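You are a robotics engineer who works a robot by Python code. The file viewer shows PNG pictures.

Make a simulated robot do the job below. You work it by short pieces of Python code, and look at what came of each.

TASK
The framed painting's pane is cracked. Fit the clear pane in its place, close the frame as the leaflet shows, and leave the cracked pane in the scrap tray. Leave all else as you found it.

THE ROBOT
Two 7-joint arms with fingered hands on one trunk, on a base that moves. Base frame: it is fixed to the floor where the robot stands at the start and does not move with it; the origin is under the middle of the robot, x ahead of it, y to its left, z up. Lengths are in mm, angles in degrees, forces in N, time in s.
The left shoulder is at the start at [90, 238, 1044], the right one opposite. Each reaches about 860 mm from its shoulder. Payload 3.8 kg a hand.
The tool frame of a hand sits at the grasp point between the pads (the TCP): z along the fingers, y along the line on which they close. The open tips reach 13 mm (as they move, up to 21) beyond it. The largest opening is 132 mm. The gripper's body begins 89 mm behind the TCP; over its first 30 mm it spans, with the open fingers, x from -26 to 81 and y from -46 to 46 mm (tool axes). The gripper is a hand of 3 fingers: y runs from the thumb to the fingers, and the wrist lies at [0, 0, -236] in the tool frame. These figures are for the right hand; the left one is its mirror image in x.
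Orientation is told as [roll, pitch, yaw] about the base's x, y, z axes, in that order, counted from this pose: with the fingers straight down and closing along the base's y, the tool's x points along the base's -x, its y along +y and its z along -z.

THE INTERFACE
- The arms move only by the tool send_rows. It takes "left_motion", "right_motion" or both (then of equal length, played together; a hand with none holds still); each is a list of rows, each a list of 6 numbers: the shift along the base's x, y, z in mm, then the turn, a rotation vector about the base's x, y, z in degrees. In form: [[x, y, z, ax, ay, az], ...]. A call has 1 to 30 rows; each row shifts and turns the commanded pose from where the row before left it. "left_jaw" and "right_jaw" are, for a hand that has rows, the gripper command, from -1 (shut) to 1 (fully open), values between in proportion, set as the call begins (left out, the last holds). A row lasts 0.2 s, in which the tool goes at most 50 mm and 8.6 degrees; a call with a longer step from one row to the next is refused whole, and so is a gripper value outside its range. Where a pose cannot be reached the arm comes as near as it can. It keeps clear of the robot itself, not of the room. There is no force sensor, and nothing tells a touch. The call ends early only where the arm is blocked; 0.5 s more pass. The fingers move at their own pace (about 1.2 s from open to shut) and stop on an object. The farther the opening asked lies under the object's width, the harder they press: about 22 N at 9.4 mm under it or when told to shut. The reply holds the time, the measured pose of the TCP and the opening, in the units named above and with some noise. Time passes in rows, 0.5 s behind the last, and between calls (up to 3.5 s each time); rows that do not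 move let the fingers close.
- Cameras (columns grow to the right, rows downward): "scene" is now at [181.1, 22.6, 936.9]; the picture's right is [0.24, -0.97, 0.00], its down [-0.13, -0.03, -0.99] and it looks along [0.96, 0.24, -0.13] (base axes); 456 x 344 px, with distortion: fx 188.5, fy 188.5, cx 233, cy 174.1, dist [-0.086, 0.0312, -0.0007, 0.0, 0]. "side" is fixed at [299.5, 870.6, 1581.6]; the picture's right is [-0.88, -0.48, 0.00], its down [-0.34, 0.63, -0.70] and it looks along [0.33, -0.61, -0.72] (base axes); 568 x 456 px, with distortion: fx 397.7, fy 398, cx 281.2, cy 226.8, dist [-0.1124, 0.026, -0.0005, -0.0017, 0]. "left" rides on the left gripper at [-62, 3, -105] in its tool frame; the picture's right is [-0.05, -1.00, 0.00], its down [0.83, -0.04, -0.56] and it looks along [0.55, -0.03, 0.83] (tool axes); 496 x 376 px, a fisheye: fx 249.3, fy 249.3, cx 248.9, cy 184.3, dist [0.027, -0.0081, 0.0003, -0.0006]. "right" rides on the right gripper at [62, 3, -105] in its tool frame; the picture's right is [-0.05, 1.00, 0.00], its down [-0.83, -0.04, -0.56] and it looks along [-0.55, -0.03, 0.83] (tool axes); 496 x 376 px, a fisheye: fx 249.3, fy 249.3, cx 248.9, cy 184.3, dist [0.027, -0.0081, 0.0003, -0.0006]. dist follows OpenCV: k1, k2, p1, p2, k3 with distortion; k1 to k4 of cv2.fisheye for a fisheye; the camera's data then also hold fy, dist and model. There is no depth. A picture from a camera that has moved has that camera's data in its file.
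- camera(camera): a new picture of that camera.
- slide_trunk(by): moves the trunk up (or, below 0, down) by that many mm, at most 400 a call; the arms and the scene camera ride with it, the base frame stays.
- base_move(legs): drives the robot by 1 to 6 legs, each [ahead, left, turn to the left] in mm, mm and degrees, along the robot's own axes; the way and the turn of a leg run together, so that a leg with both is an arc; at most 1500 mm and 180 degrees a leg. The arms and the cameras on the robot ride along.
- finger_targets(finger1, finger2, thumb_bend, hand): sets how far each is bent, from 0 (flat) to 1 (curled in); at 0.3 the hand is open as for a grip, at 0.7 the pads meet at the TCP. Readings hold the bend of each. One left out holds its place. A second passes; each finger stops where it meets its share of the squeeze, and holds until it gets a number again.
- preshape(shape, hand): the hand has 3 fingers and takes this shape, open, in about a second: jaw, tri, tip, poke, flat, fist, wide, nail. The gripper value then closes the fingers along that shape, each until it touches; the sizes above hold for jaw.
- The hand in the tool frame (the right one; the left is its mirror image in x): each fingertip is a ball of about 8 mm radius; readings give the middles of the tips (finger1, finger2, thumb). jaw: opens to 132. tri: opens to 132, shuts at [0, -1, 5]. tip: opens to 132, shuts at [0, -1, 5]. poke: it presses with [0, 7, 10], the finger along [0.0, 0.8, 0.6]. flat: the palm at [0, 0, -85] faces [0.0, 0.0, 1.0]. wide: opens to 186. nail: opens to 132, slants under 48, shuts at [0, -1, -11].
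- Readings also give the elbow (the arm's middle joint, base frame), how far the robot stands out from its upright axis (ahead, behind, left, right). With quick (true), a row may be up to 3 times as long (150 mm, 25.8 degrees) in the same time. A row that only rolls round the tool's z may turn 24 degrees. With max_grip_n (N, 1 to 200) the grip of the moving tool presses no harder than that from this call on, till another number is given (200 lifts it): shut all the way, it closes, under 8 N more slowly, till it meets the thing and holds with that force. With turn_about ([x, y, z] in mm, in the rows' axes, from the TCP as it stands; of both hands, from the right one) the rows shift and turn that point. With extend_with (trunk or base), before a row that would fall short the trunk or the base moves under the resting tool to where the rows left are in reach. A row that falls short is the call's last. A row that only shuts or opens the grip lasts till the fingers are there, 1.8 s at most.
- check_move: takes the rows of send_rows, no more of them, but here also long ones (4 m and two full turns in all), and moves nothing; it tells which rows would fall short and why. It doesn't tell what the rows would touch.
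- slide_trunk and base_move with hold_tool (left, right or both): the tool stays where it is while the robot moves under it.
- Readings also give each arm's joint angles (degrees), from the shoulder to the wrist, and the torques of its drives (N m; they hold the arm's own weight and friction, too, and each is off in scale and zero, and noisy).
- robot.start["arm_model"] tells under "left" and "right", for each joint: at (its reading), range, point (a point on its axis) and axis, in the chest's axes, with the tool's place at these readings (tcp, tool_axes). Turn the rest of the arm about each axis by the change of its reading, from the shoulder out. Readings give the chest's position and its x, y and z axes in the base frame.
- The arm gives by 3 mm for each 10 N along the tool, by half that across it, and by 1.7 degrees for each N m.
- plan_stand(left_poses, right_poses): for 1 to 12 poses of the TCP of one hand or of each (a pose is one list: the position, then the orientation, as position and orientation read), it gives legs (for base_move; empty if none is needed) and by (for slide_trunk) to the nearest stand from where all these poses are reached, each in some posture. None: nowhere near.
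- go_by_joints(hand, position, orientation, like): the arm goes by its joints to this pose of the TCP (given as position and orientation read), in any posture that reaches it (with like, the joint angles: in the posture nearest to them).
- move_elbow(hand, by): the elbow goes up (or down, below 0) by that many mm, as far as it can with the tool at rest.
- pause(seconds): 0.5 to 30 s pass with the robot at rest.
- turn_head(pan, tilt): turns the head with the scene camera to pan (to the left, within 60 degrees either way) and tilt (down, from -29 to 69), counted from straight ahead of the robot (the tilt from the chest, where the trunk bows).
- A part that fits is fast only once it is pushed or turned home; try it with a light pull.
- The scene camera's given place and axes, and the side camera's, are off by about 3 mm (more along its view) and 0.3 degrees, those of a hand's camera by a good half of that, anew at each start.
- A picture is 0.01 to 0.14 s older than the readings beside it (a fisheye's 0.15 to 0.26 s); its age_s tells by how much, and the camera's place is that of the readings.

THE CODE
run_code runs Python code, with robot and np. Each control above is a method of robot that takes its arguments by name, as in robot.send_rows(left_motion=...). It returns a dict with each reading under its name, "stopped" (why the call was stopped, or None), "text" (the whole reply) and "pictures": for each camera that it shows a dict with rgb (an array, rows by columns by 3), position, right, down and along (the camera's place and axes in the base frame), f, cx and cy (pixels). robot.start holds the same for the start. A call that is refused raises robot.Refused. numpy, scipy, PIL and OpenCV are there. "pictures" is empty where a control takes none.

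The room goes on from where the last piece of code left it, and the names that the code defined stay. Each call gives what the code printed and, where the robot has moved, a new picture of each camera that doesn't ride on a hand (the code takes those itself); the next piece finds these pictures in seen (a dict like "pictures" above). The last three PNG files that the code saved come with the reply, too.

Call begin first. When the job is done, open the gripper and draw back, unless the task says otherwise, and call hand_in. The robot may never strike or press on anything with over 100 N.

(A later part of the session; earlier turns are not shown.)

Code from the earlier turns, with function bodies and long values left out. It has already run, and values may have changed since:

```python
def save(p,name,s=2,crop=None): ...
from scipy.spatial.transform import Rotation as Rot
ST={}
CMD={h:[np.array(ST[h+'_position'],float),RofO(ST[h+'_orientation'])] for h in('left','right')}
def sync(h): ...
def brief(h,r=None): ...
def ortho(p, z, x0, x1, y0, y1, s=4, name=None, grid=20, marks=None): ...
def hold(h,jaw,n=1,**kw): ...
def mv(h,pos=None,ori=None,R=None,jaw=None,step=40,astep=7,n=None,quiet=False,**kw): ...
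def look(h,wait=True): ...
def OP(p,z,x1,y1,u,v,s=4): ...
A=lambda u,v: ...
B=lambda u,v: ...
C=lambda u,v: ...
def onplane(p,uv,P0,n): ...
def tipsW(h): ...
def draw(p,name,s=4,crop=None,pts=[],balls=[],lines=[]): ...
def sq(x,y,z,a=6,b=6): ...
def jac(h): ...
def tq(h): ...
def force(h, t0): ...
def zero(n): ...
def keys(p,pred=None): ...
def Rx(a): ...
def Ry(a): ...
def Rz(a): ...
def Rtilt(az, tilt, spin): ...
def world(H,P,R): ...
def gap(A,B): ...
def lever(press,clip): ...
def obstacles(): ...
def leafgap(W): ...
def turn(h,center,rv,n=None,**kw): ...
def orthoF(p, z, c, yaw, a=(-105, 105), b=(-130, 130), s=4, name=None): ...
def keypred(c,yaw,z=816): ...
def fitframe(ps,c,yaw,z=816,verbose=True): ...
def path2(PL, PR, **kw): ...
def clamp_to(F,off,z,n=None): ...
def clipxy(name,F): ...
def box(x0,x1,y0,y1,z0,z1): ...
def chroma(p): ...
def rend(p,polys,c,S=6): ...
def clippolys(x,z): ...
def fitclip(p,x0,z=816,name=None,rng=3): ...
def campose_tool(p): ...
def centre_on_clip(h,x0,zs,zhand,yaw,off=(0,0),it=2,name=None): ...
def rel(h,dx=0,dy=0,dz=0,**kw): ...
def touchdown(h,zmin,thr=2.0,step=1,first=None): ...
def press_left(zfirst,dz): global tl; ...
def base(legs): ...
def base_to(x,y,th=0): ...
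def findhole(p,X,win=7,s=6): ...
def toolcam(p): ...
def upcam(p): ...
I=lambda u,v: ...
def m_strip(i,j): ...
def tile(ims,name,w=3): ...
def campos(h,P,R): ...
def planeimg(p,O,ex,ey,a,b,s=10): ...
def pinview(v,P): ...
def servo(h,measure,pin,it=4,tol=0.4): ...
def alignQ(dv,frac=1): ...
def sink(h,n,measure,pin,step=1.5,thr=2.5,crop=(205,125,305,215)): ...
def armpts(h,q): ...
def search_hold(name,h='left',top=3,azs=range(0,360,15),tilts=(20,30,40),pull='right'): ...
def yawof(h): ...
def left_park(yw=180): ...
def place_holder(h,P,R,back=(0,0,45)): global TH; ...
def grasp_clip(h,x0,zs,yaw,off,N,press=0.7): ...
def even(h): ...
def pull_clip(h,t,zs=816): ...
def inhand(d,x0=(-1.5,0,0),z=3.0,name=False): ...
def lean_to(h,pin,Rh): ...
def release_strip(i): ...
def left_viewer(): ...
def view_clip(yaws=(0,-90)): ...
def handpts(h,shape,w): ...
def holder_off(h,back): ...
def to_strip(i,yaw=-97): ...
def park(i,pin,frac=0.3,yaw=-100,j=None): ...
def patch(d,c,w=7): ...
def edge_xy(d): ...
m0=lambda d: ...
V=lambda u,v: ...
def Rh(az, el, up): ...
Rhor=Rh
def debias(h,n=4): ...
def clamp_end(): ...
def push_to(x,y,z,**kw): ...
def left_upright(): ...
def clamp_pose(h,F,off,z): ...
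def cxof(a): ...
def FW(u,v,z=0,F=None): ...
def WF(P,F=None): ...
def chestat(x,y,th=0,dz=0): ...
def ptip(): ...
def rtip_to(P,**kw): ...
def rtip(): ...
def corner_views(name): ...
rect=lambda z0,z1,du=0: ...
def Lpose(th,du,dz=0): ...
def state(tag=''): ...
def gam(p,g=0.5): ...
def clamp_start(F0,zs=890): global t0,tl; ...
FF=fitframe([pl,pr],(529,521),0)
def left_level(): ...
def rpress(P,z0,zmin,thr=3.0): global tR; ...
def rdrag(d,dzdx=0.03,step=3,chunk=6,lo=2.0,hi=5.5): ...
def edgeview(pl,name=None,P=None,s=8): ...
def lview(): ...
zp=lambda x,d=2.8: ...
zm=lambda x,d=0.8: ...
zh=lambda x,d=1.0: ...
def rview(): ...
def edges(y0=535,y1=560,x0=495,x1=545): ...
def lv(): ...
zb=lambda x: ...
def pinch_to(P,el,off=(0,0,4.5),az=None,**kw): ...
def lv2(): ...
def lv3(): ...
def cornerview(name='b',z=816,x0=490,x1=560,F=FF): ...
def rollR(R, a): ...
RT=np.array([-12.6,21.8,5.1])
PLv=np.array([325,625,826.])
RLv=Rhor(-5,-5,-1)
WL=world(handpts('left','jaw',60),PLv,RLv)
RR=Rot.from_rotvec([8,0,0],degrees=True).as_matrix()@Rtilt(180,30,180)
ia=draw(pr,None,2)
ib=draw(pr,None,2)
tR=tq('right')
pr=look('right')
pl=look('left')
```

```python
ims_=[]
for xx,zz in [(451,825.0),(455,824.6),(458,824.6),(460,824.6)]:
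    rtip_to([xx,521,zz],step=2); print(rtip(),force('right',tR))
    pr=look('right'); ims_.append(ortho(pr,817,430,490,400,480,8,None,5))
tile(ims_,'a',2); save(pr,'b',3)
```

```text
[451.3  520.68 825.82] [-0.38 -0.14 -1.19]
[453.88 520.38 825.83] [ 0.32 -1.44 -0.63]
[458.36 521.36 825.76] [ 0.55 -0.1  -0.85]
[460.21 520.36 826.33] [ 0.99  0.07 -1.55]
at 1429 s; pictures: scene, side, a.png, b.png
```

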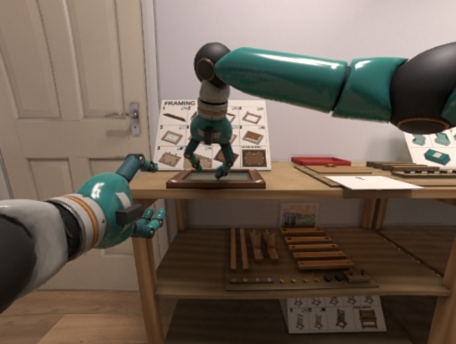

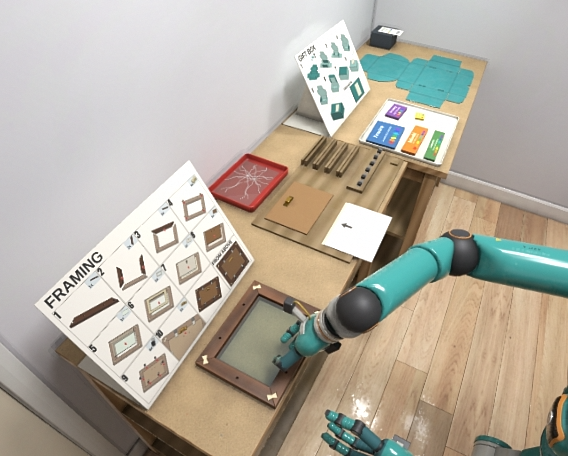

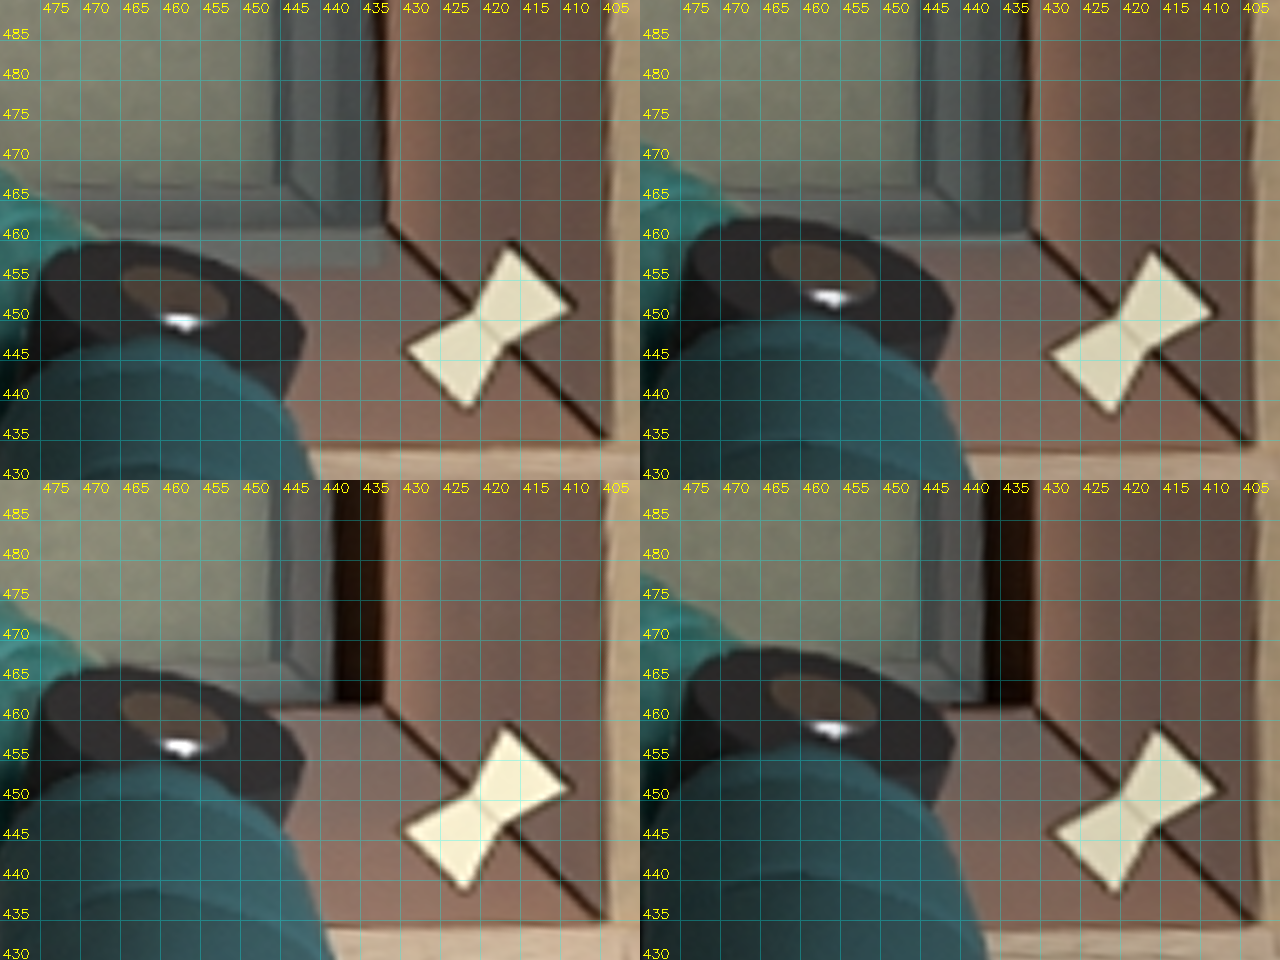

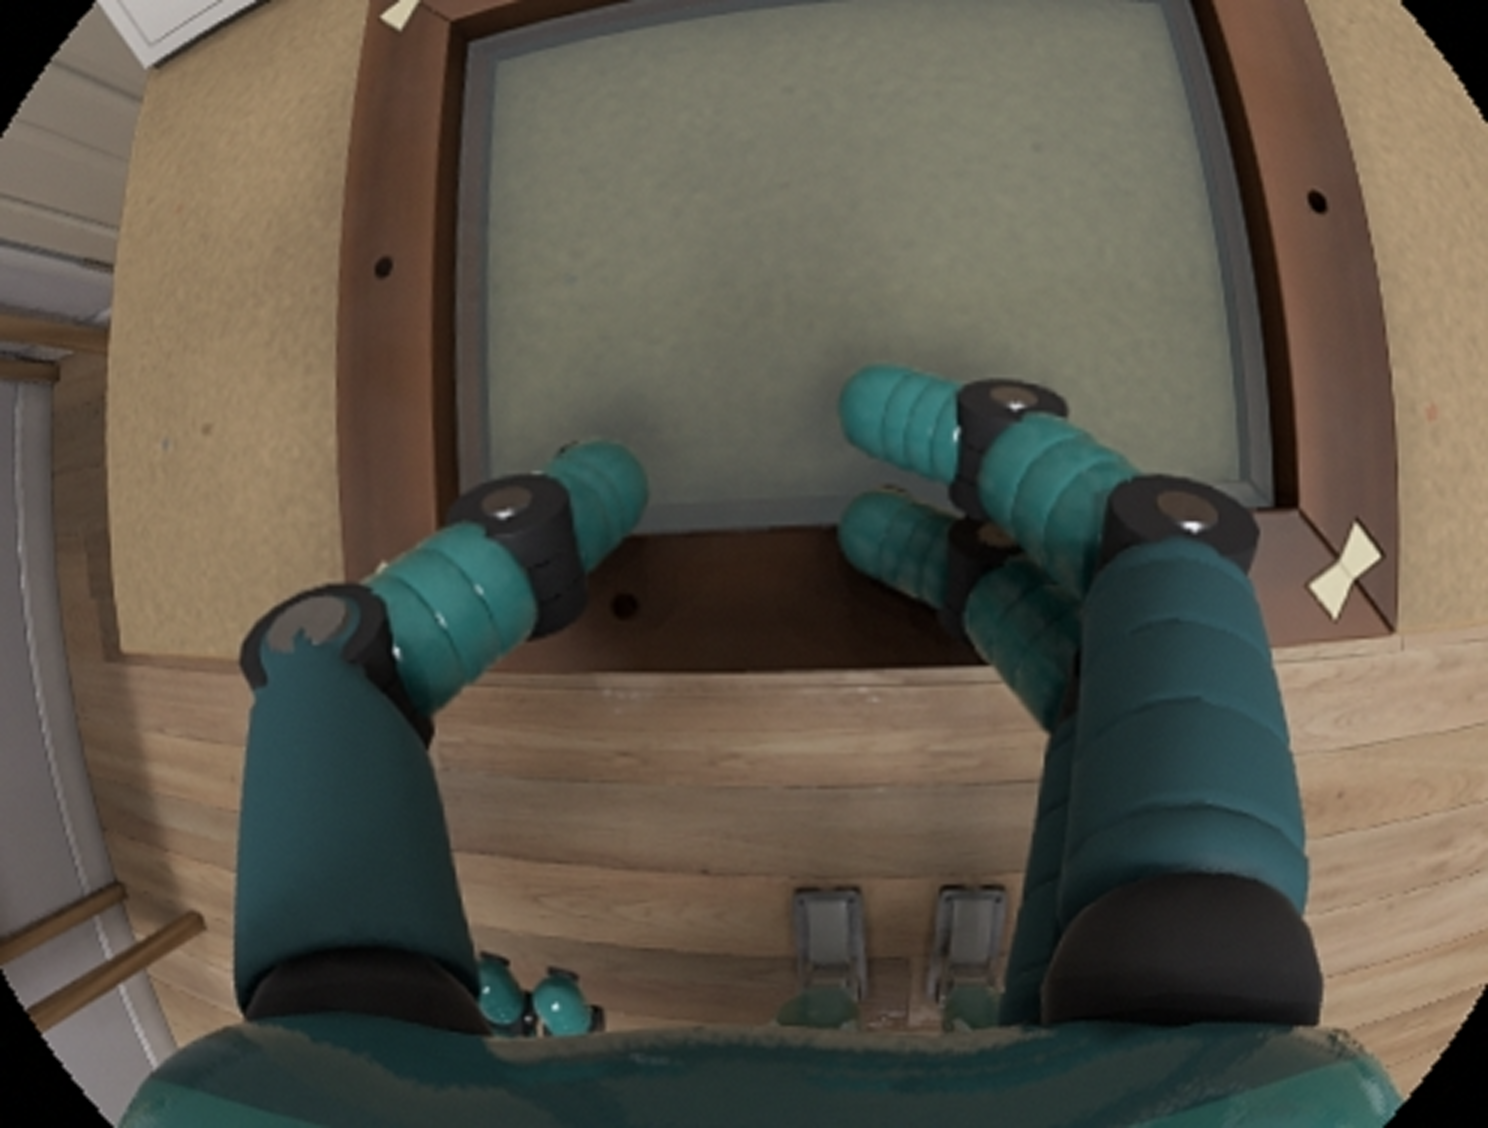

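```python
rtip_to([460,521,850],step=10)
RV=Rtilt(180,30,180); PV=np.array([492,518,880.])
mv('right',PV,R=RV,jaw=1,step=20)
pr=look('right'); save(pr,'a',3)
ortho(pr,807,425,630,395,645,5,'b',10)
print(fitframe([pr],FF[:2],FF[2]))
print(ST.keys())
```

```text
right pos [492.6, 518.0, 881.0] ori [0.0, 29.8, 180.0] w 105.6 err [0.6 0.  1. ] stop None
frame [527.35 521.08   0.41] n 2 res [ 0.  -0.3 -0.   0.3]
[527.35 521.08   0.41]
dict_keys(['stopped', 't', 'left_position', 'left_orientation', 'left_width', 'left_shape', 'left_bend', 'left_fingertips', 'left_joint angles', 'left_joint torques', 'left_elbow', 'right_position', 'right_orientation', 'right_width', 'right_shape', 'right_bend', 'right_fingertips', 'right_joint angles', 'right_joint torques', 'right_elbow', 'trunk travel left (down, up)', 'robot x, y, heading', 'stands out', 'chest position', 'chest axes', 'head pan, tilt', 'cut short', "left joints allow a turn about the tool's z of", "right joints allow a turn about the tool's z of", 'left hand out of reach, approached as far as the arm can', 'right hand out of reach, approached as far as the arm can'])
at 1431 s; pictures: scene, side, a.png, b.png
```

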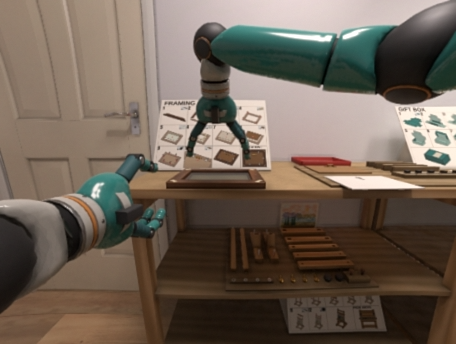

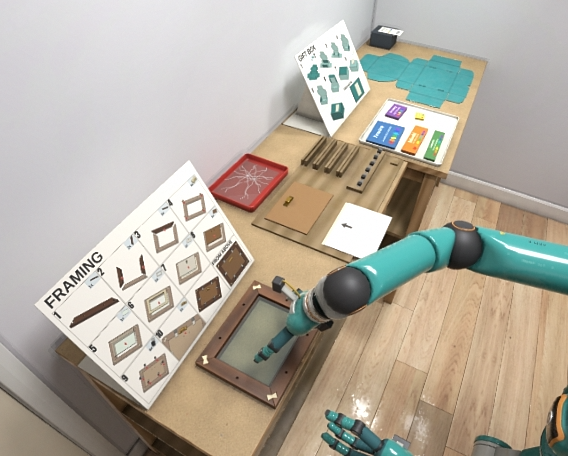

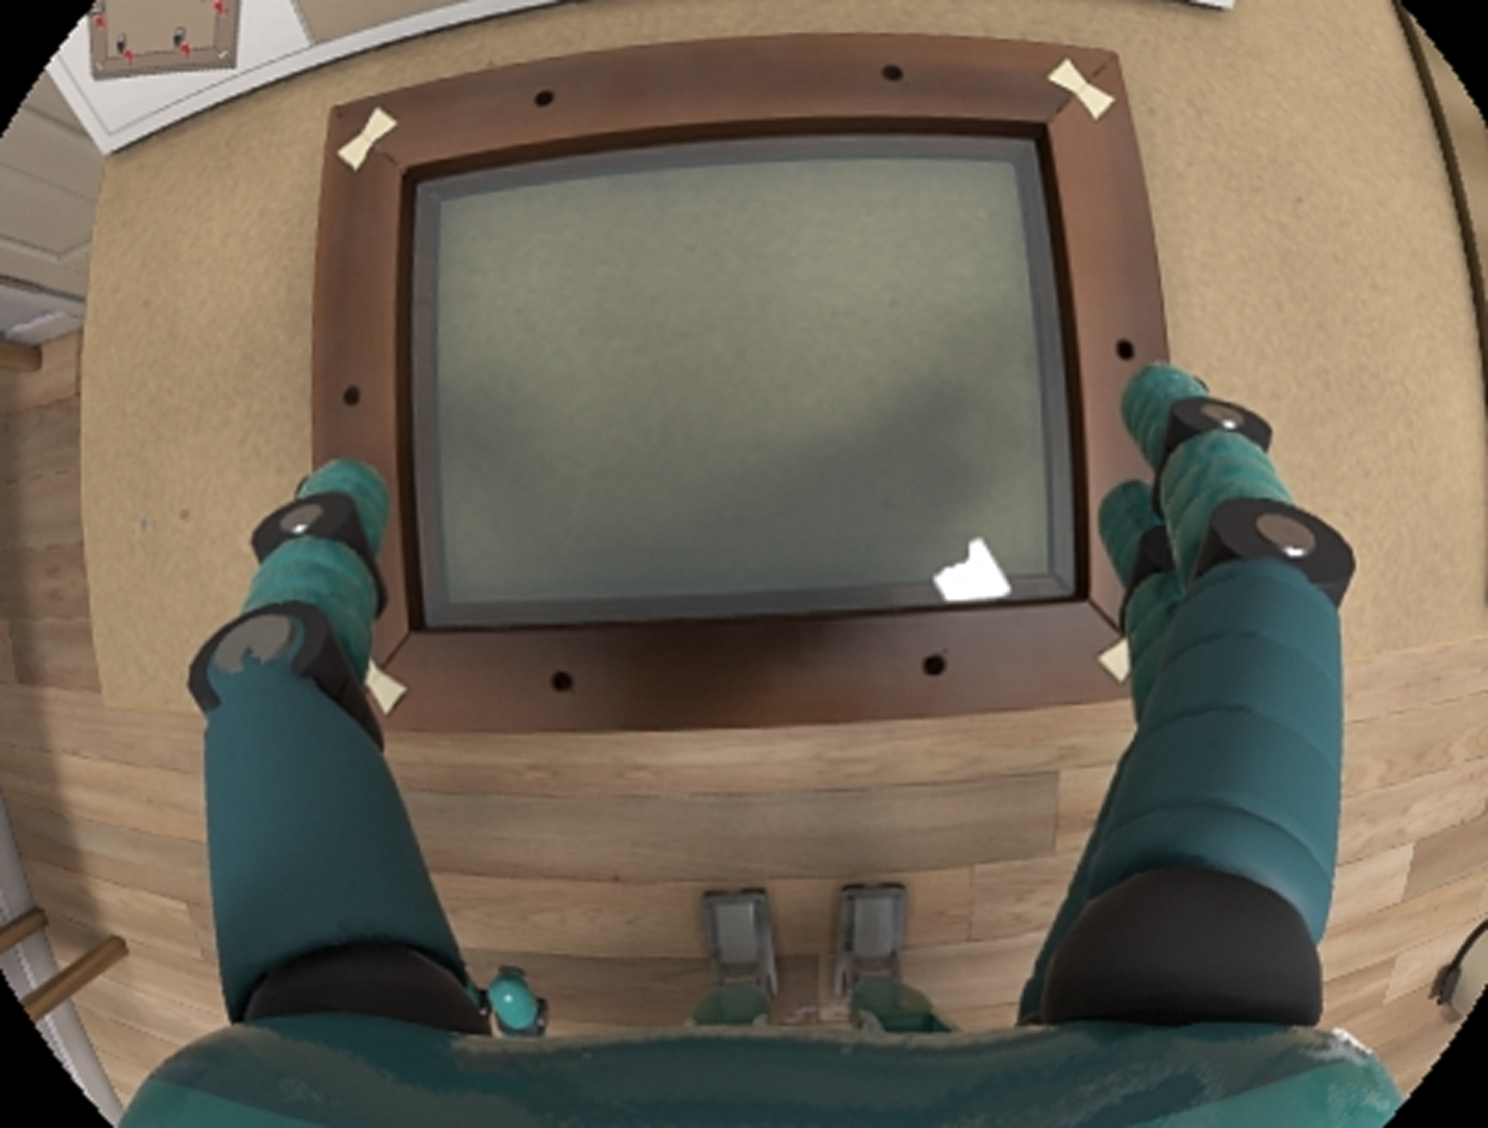

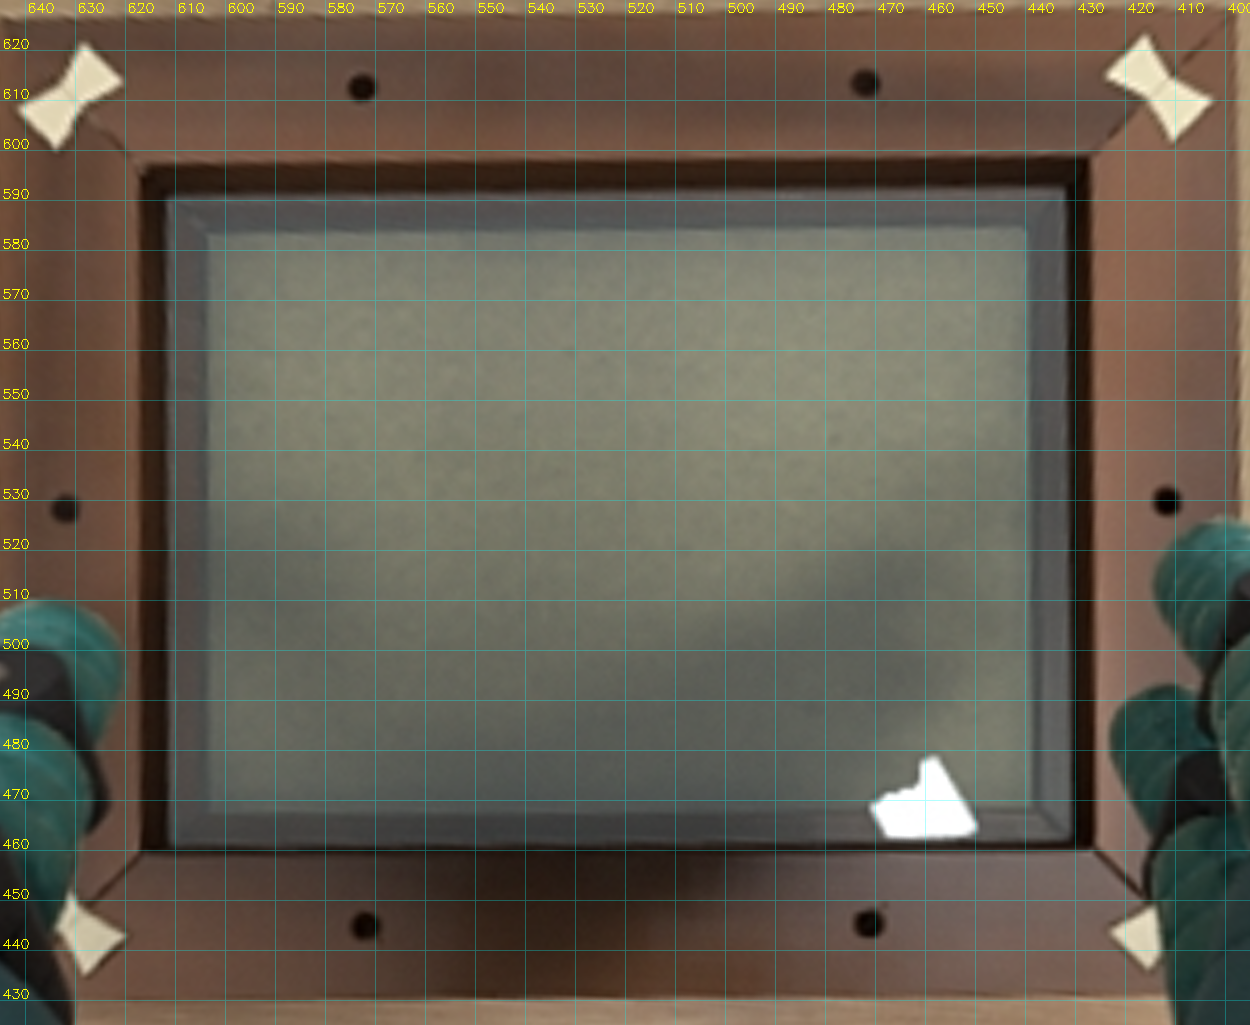

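```python
mv('left',[335,526,812],R=Rhor(0,-1.5,-1),jaw=-0.6,step=25)
rel('right',dz=15)
base_to(-183,85,0)
print(ST['robot x, y, heading']); brief('left'); brief('right')
pr=look('right'); ortho(pr,812,370,560,10,240,5,'a',10)
pl=look('left'); save(pl,'b',2)
```

```text
left pos [335.6, 524.3, 812.9] ori [-88.6, -0.1, 89.9] w 24.4 err [ 0.6 -1.7  0.9] stop None
[-183.1, 92.3, -0.4] None []
[-183.1, 92.3, -0.4]
left pos [334.4, 134.3, 812.9] ori [-88.6, 0.0, 89.9] w 27.1 err [0. 0. 0.] stop None
right pos [492.2, 128.1, 896.6] ori [-0.1, 29.9, 179.9] w 130.4 err [0. 0. 0.] stop None
at 1438 s; pictures: scene, side, a.png, b.png
```

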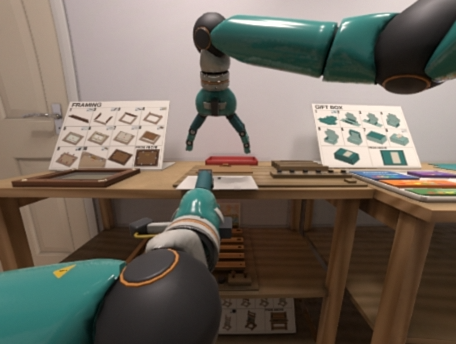

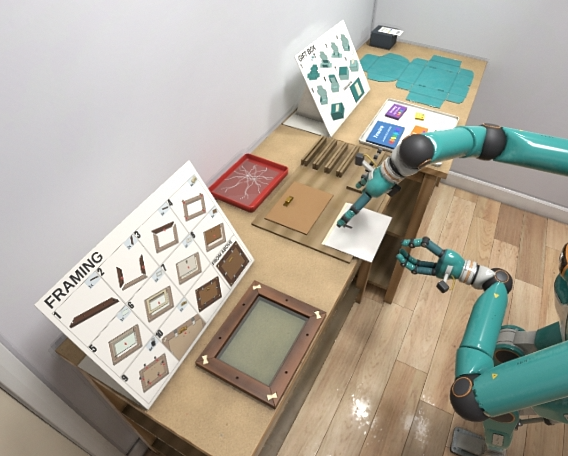

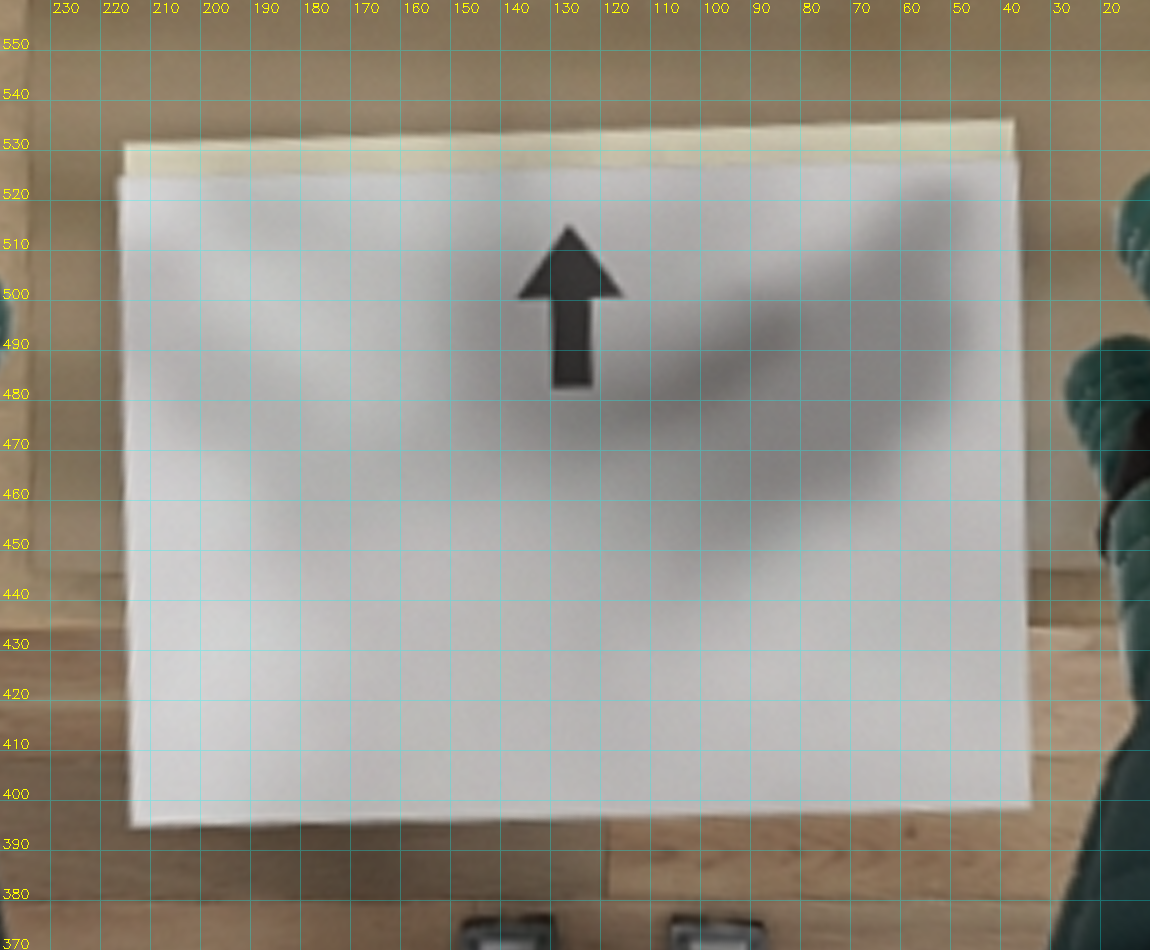

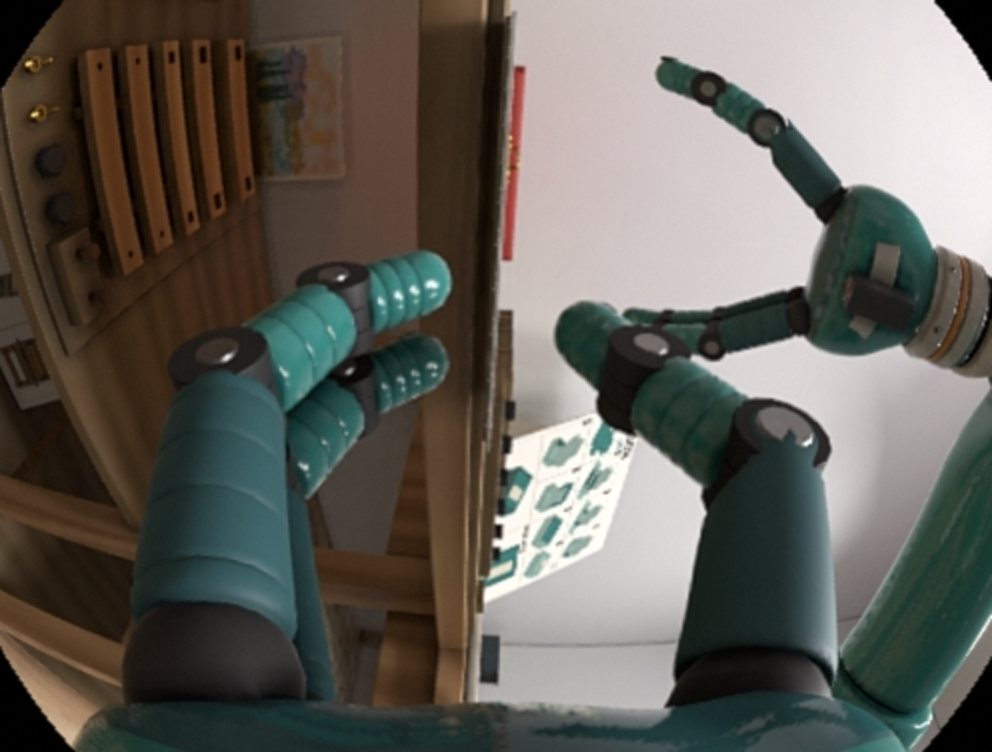

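```python
CMD['left'][1]=Rhor(1.35,-1.5,-1)@np.eye(3); 
sync('left'); mv('left',[365,123,810],R=Rhor(1.35,-1.5,-1),step=20)
debias('left')
mv('left',[385,123.5,809.8],step=10)
mv('left',[409,124.1,809.8],step=6)
ia=lv3()
hold('left',-0.78,2); ib=lv3(); tile([ia,ib],'a',2)
pr=look('right'); ortho(pr,812,370,560,10,240,5,'b',10)
```

```text
left pos [364.4, 123.9, 810.0] ori [-88.5, -0.1, 91.3] w 27.1 err [-0.6  0.9  0. ] stop None
left bias [-0.85 -0.45  0.58]
left pos [384.7, 122.9, 808.7] ori [-88.7, 0.0, 91.4] w 27.1 err [-0.3 -0.6 -1.1] stop None
left pos [410.3, 124.6, 809.7] ori [-88.7, 0.0, 91.4] w 27.1 err [ 1.3  0.5 -0.1] stop None
at 1447 s; pictures: scene, side, a.png, b.png
```

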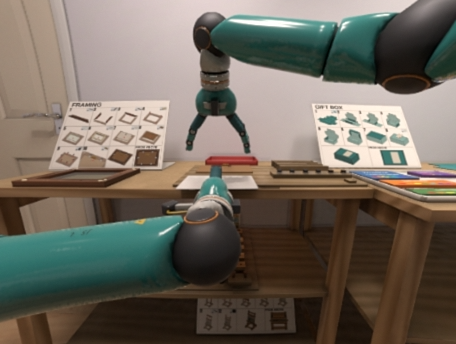

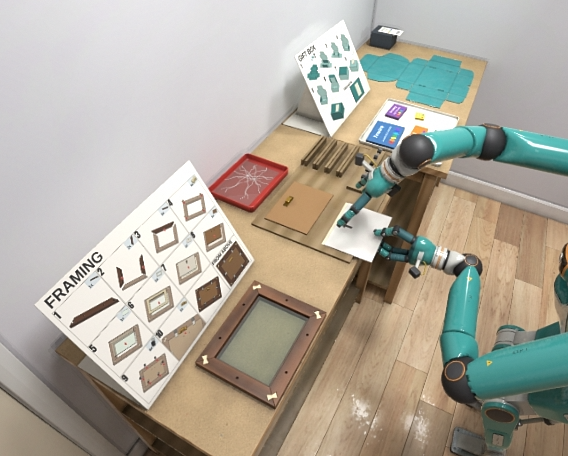

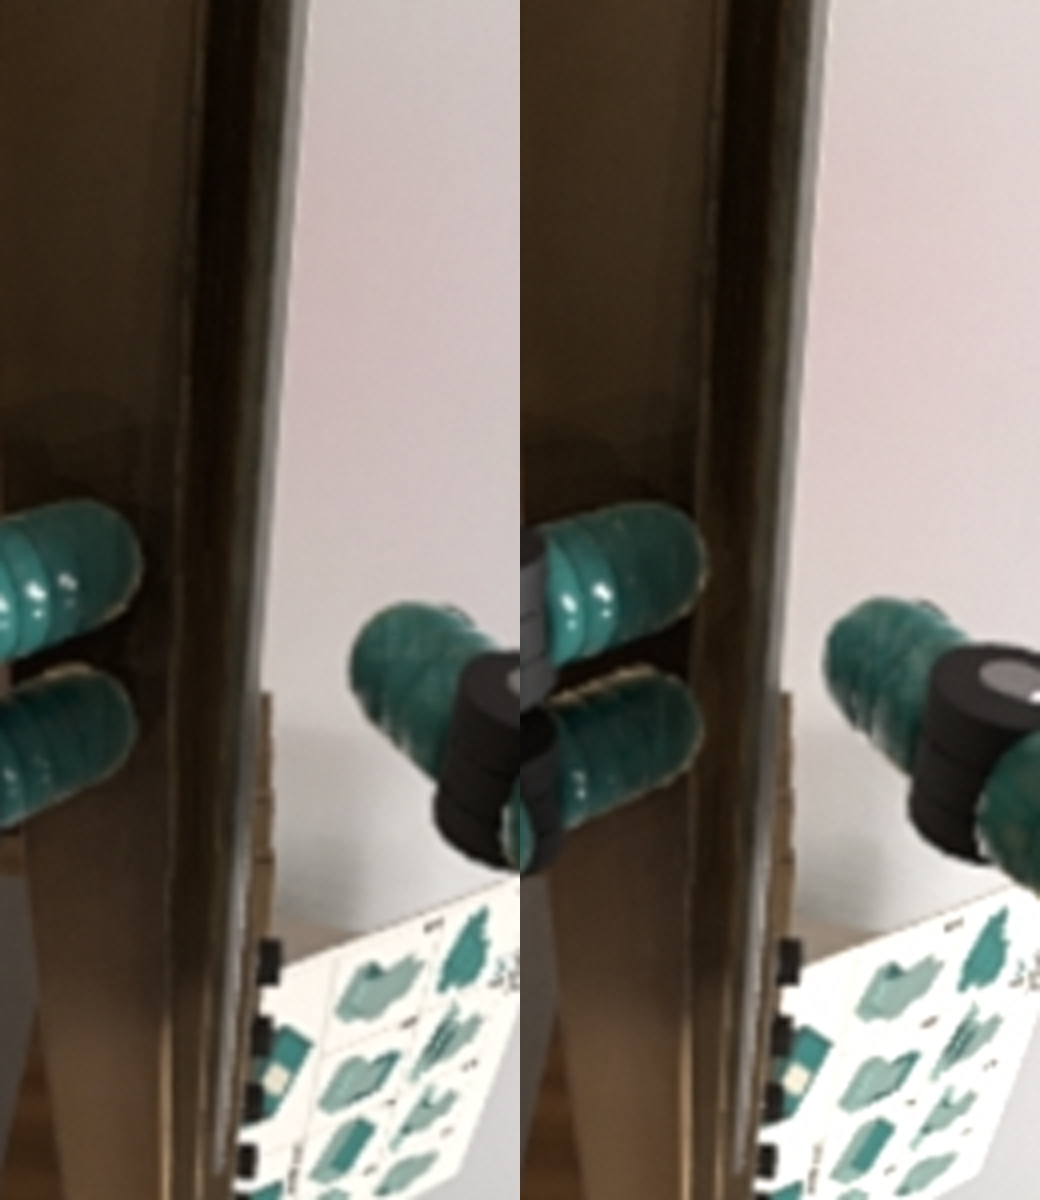

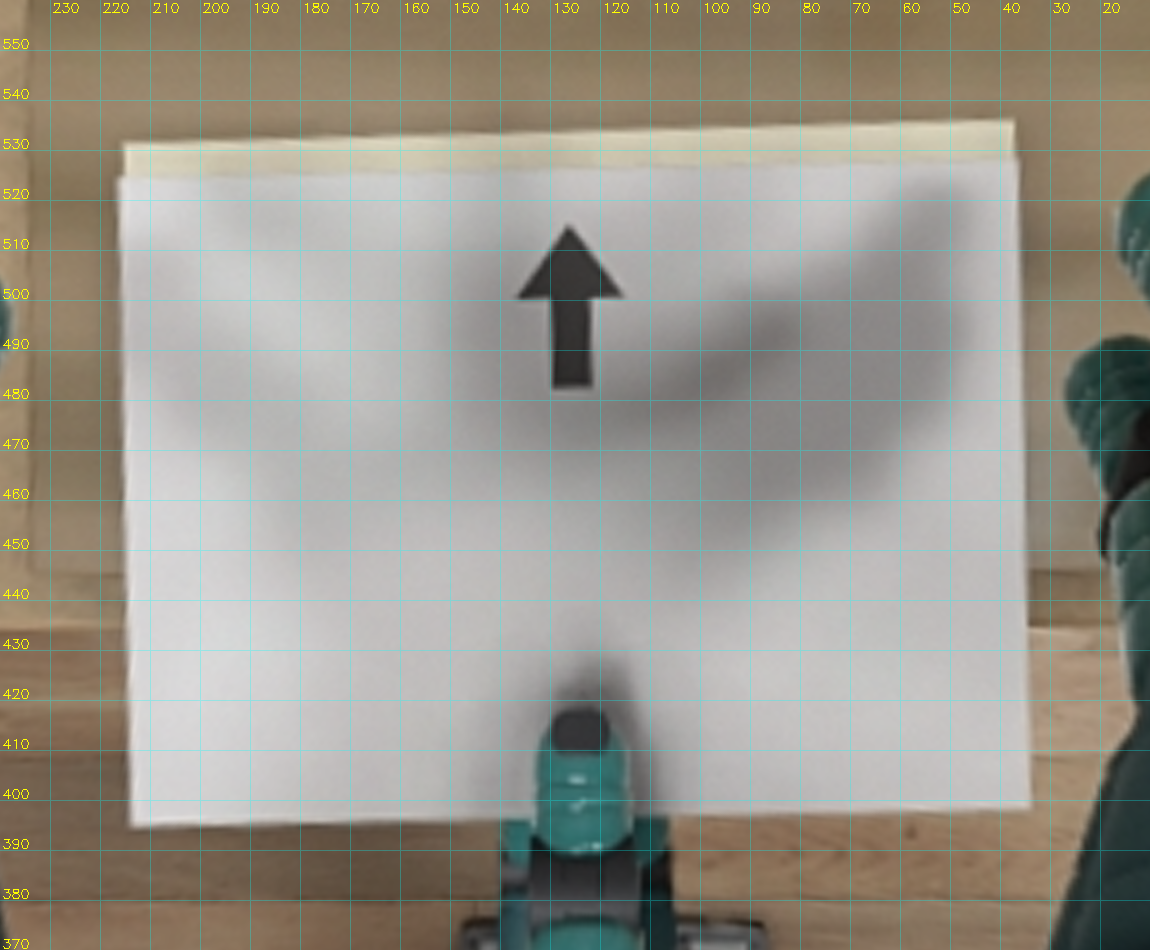

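```python
hold('left',-0.88,1,max_grip_n=15); hold('left',-1,3,max_grip_n=15); brief('left')
ia=lv3()
rel('left',dz=6,step=3); rel('left',dz=24,step=6)
ib=lv3(); tile([ia,ib],'a',2)
pr=look('right'); ortho(pr,840,370,560,10,240,5,'b',10)
```

```text
left pos [410.0, 124.4, 809.7] ori [-88.7, 0.0, 91.4] w 4.5 err [ 1.   0.3 -0.1] stop None
at 1453 s; pictures: scene, side, a.png, b.png
```

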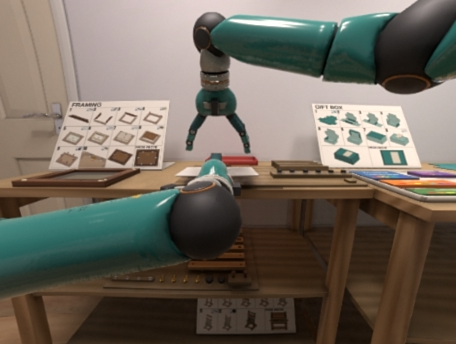

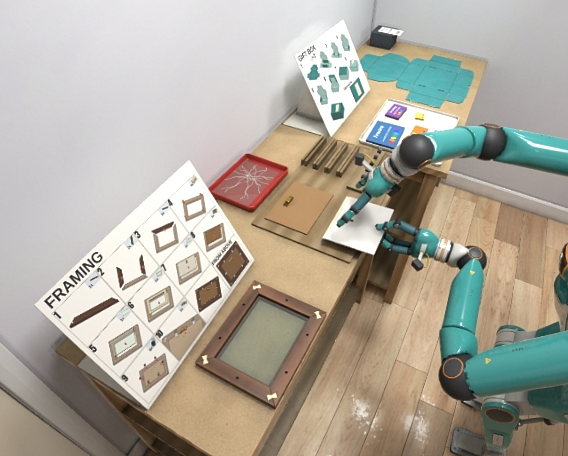

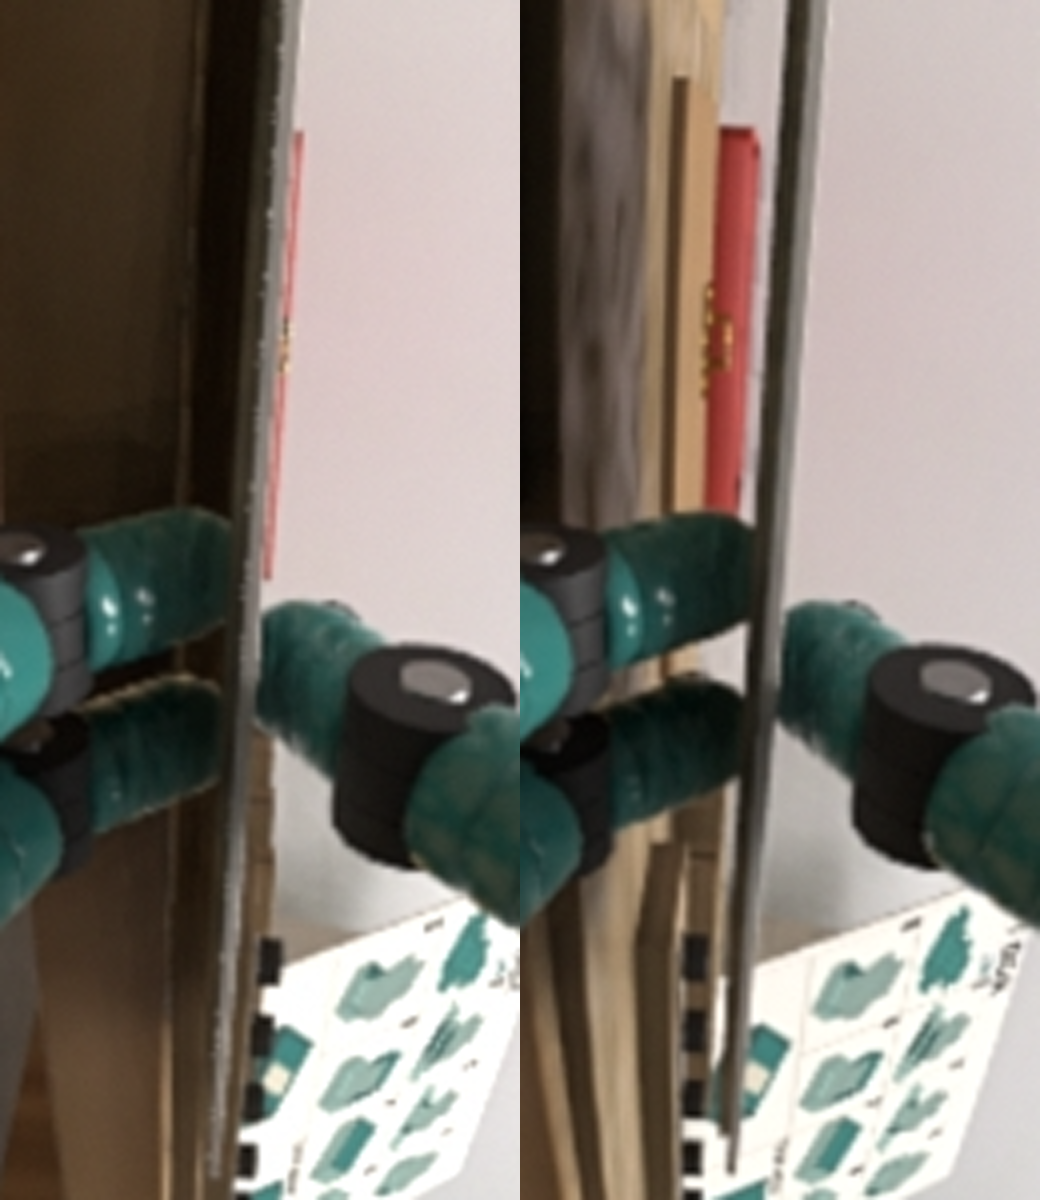

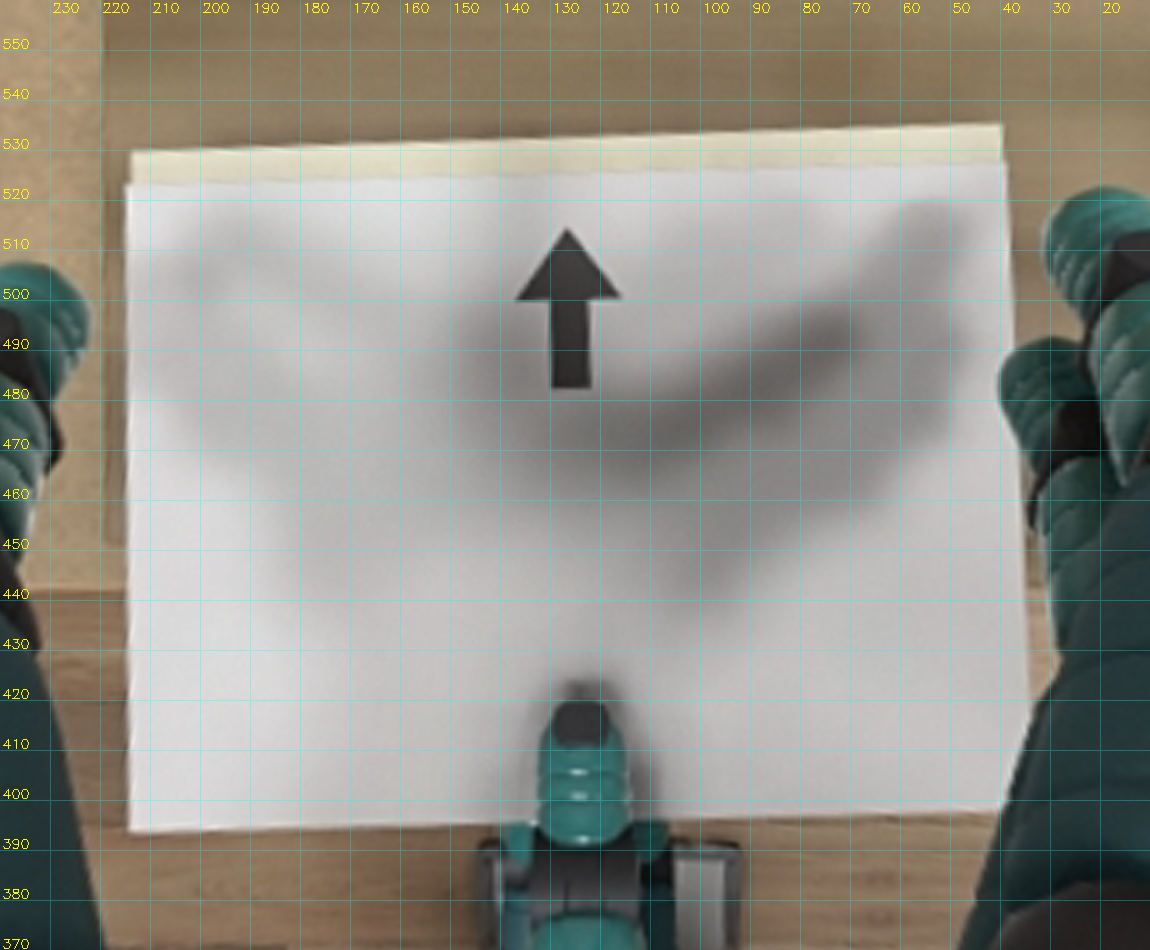

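```python
mv('left',[409,124.1,850],R=Rhor(0.5,-4,-1),step=6)
base_to(-183,489,0)
brief('left'); brief('right')
pr=look('right'); ortho(pr,840,380,630,395,645,5,'b',10); print(fitframe([pr],FF[:2],FF[2]))
```

```text
left pos [409.2, 124.5, 848.7] ori [-86.3, -0.2, 90.4] w 3.6 err [ 0.2  0.4 -1.3] stop None
[-186.2, 489.0, 0.1] None []
left pos [406.9, 525.1, 849.4] ori [-85.8, -0.2, 90.9] w 3.6 err [0. 0. 0.] stop None
right pos [488.9, 528.4, 897.0] ori [0.0, 30.0, -179.5] w 130.4 err [0. 0. 0.] stop None
frame [527.4  521.14   0.33] n 2 res [-0.   0.1  0.  -0.1]
[527.4  521.14   0.33]
at 1458 s; pictures: scene, side, b.png
```

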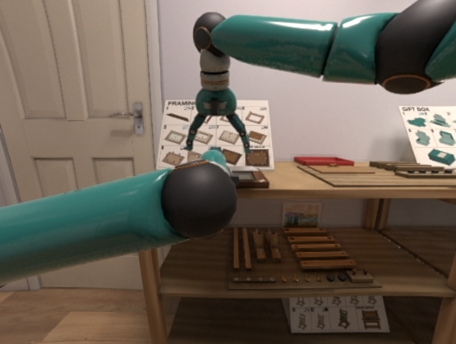

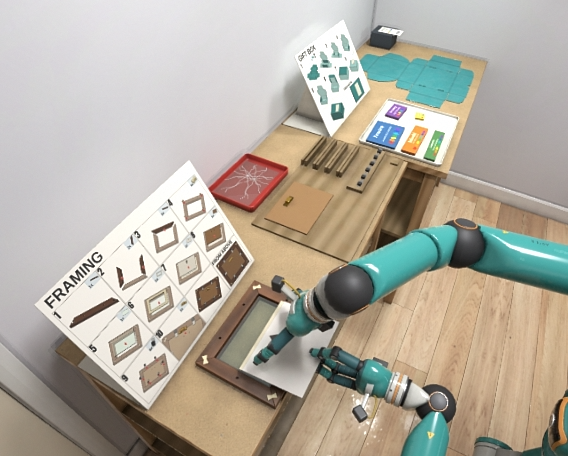

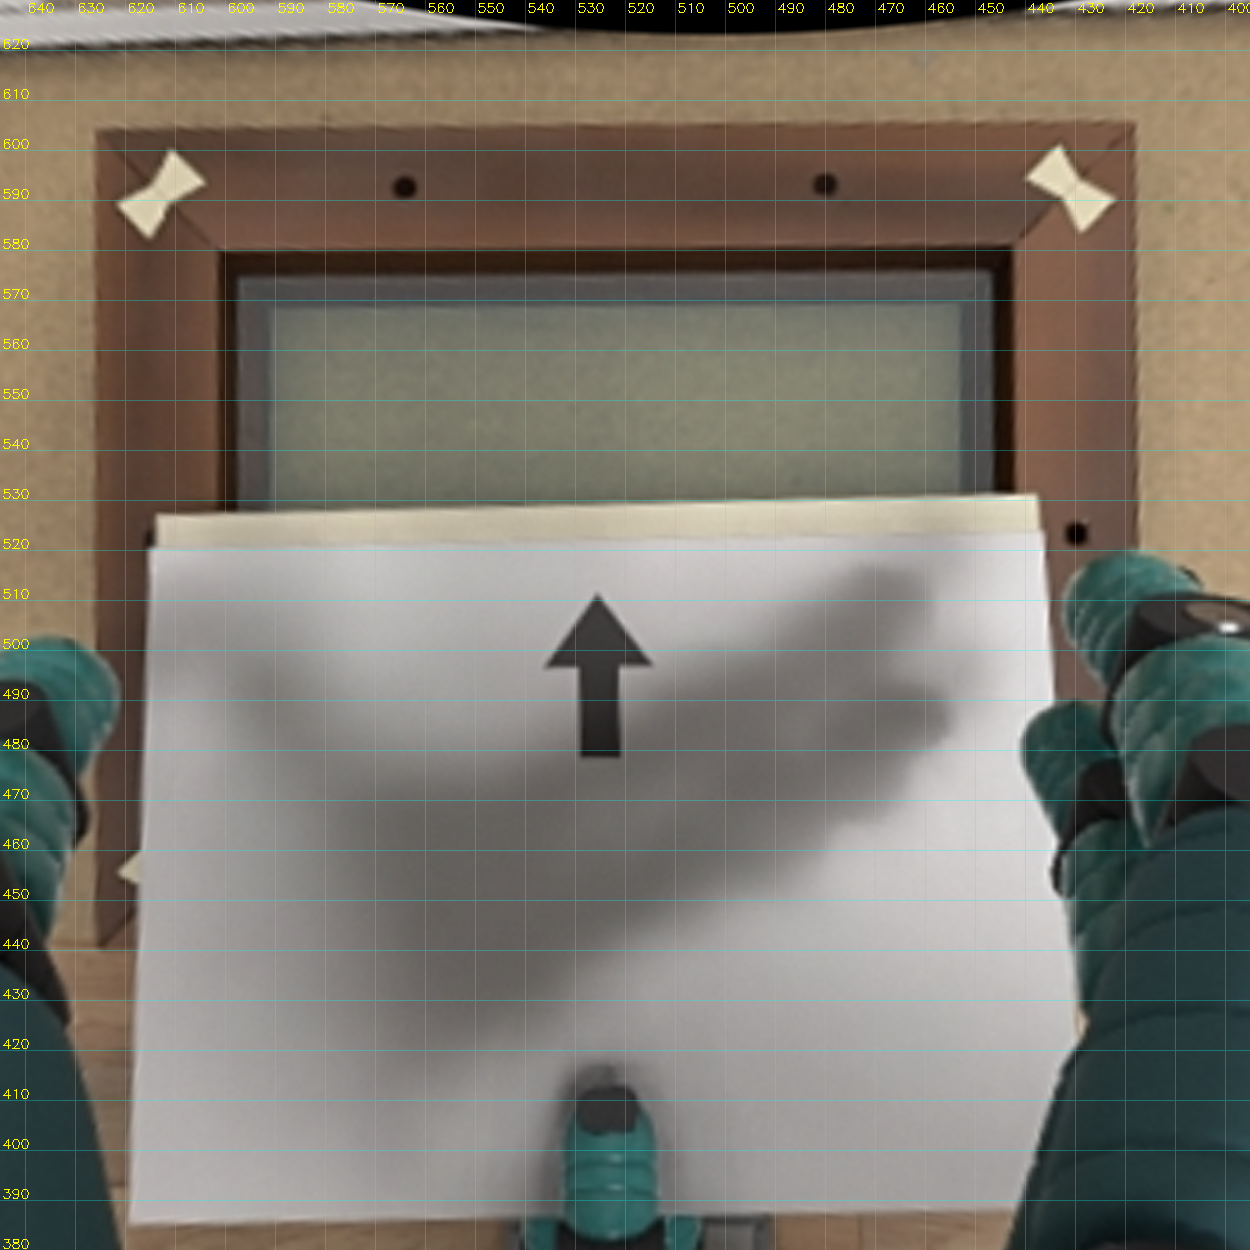

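```python
RSH=Rhor(0.1,-7,-1)
mv('left',[417,522.3,848],R=RSH,step=5)
mv('left',[417,522.3,840],step=4)
mv('right',[492,518,885],R=RV,step=10)
cornerview('b',818,480,555)
pr=look('right'); ortho(pr,822,380,630,395,645,5,'a',10);
```

```text
left pos [414.8, 520.1, 847.1] ori [-82.9, -0.1, 90.0] w 3.6 err [-2.2 -2.2 -0.9] stop None
left pos [416.2, 520.4, 838.8] ori [-82.9, -0.1, 90.0] w 3.6 err [-0.8 -1.9 -1.2] stop None
right pos [492.2, 518.3, 884.2] ori [-0.2, 29.9, 180.1] w 130.4 err [ 0.2  0.3 -0.8] stop None
at 1462 s; pictures: scene, side, b.png, a.png
```

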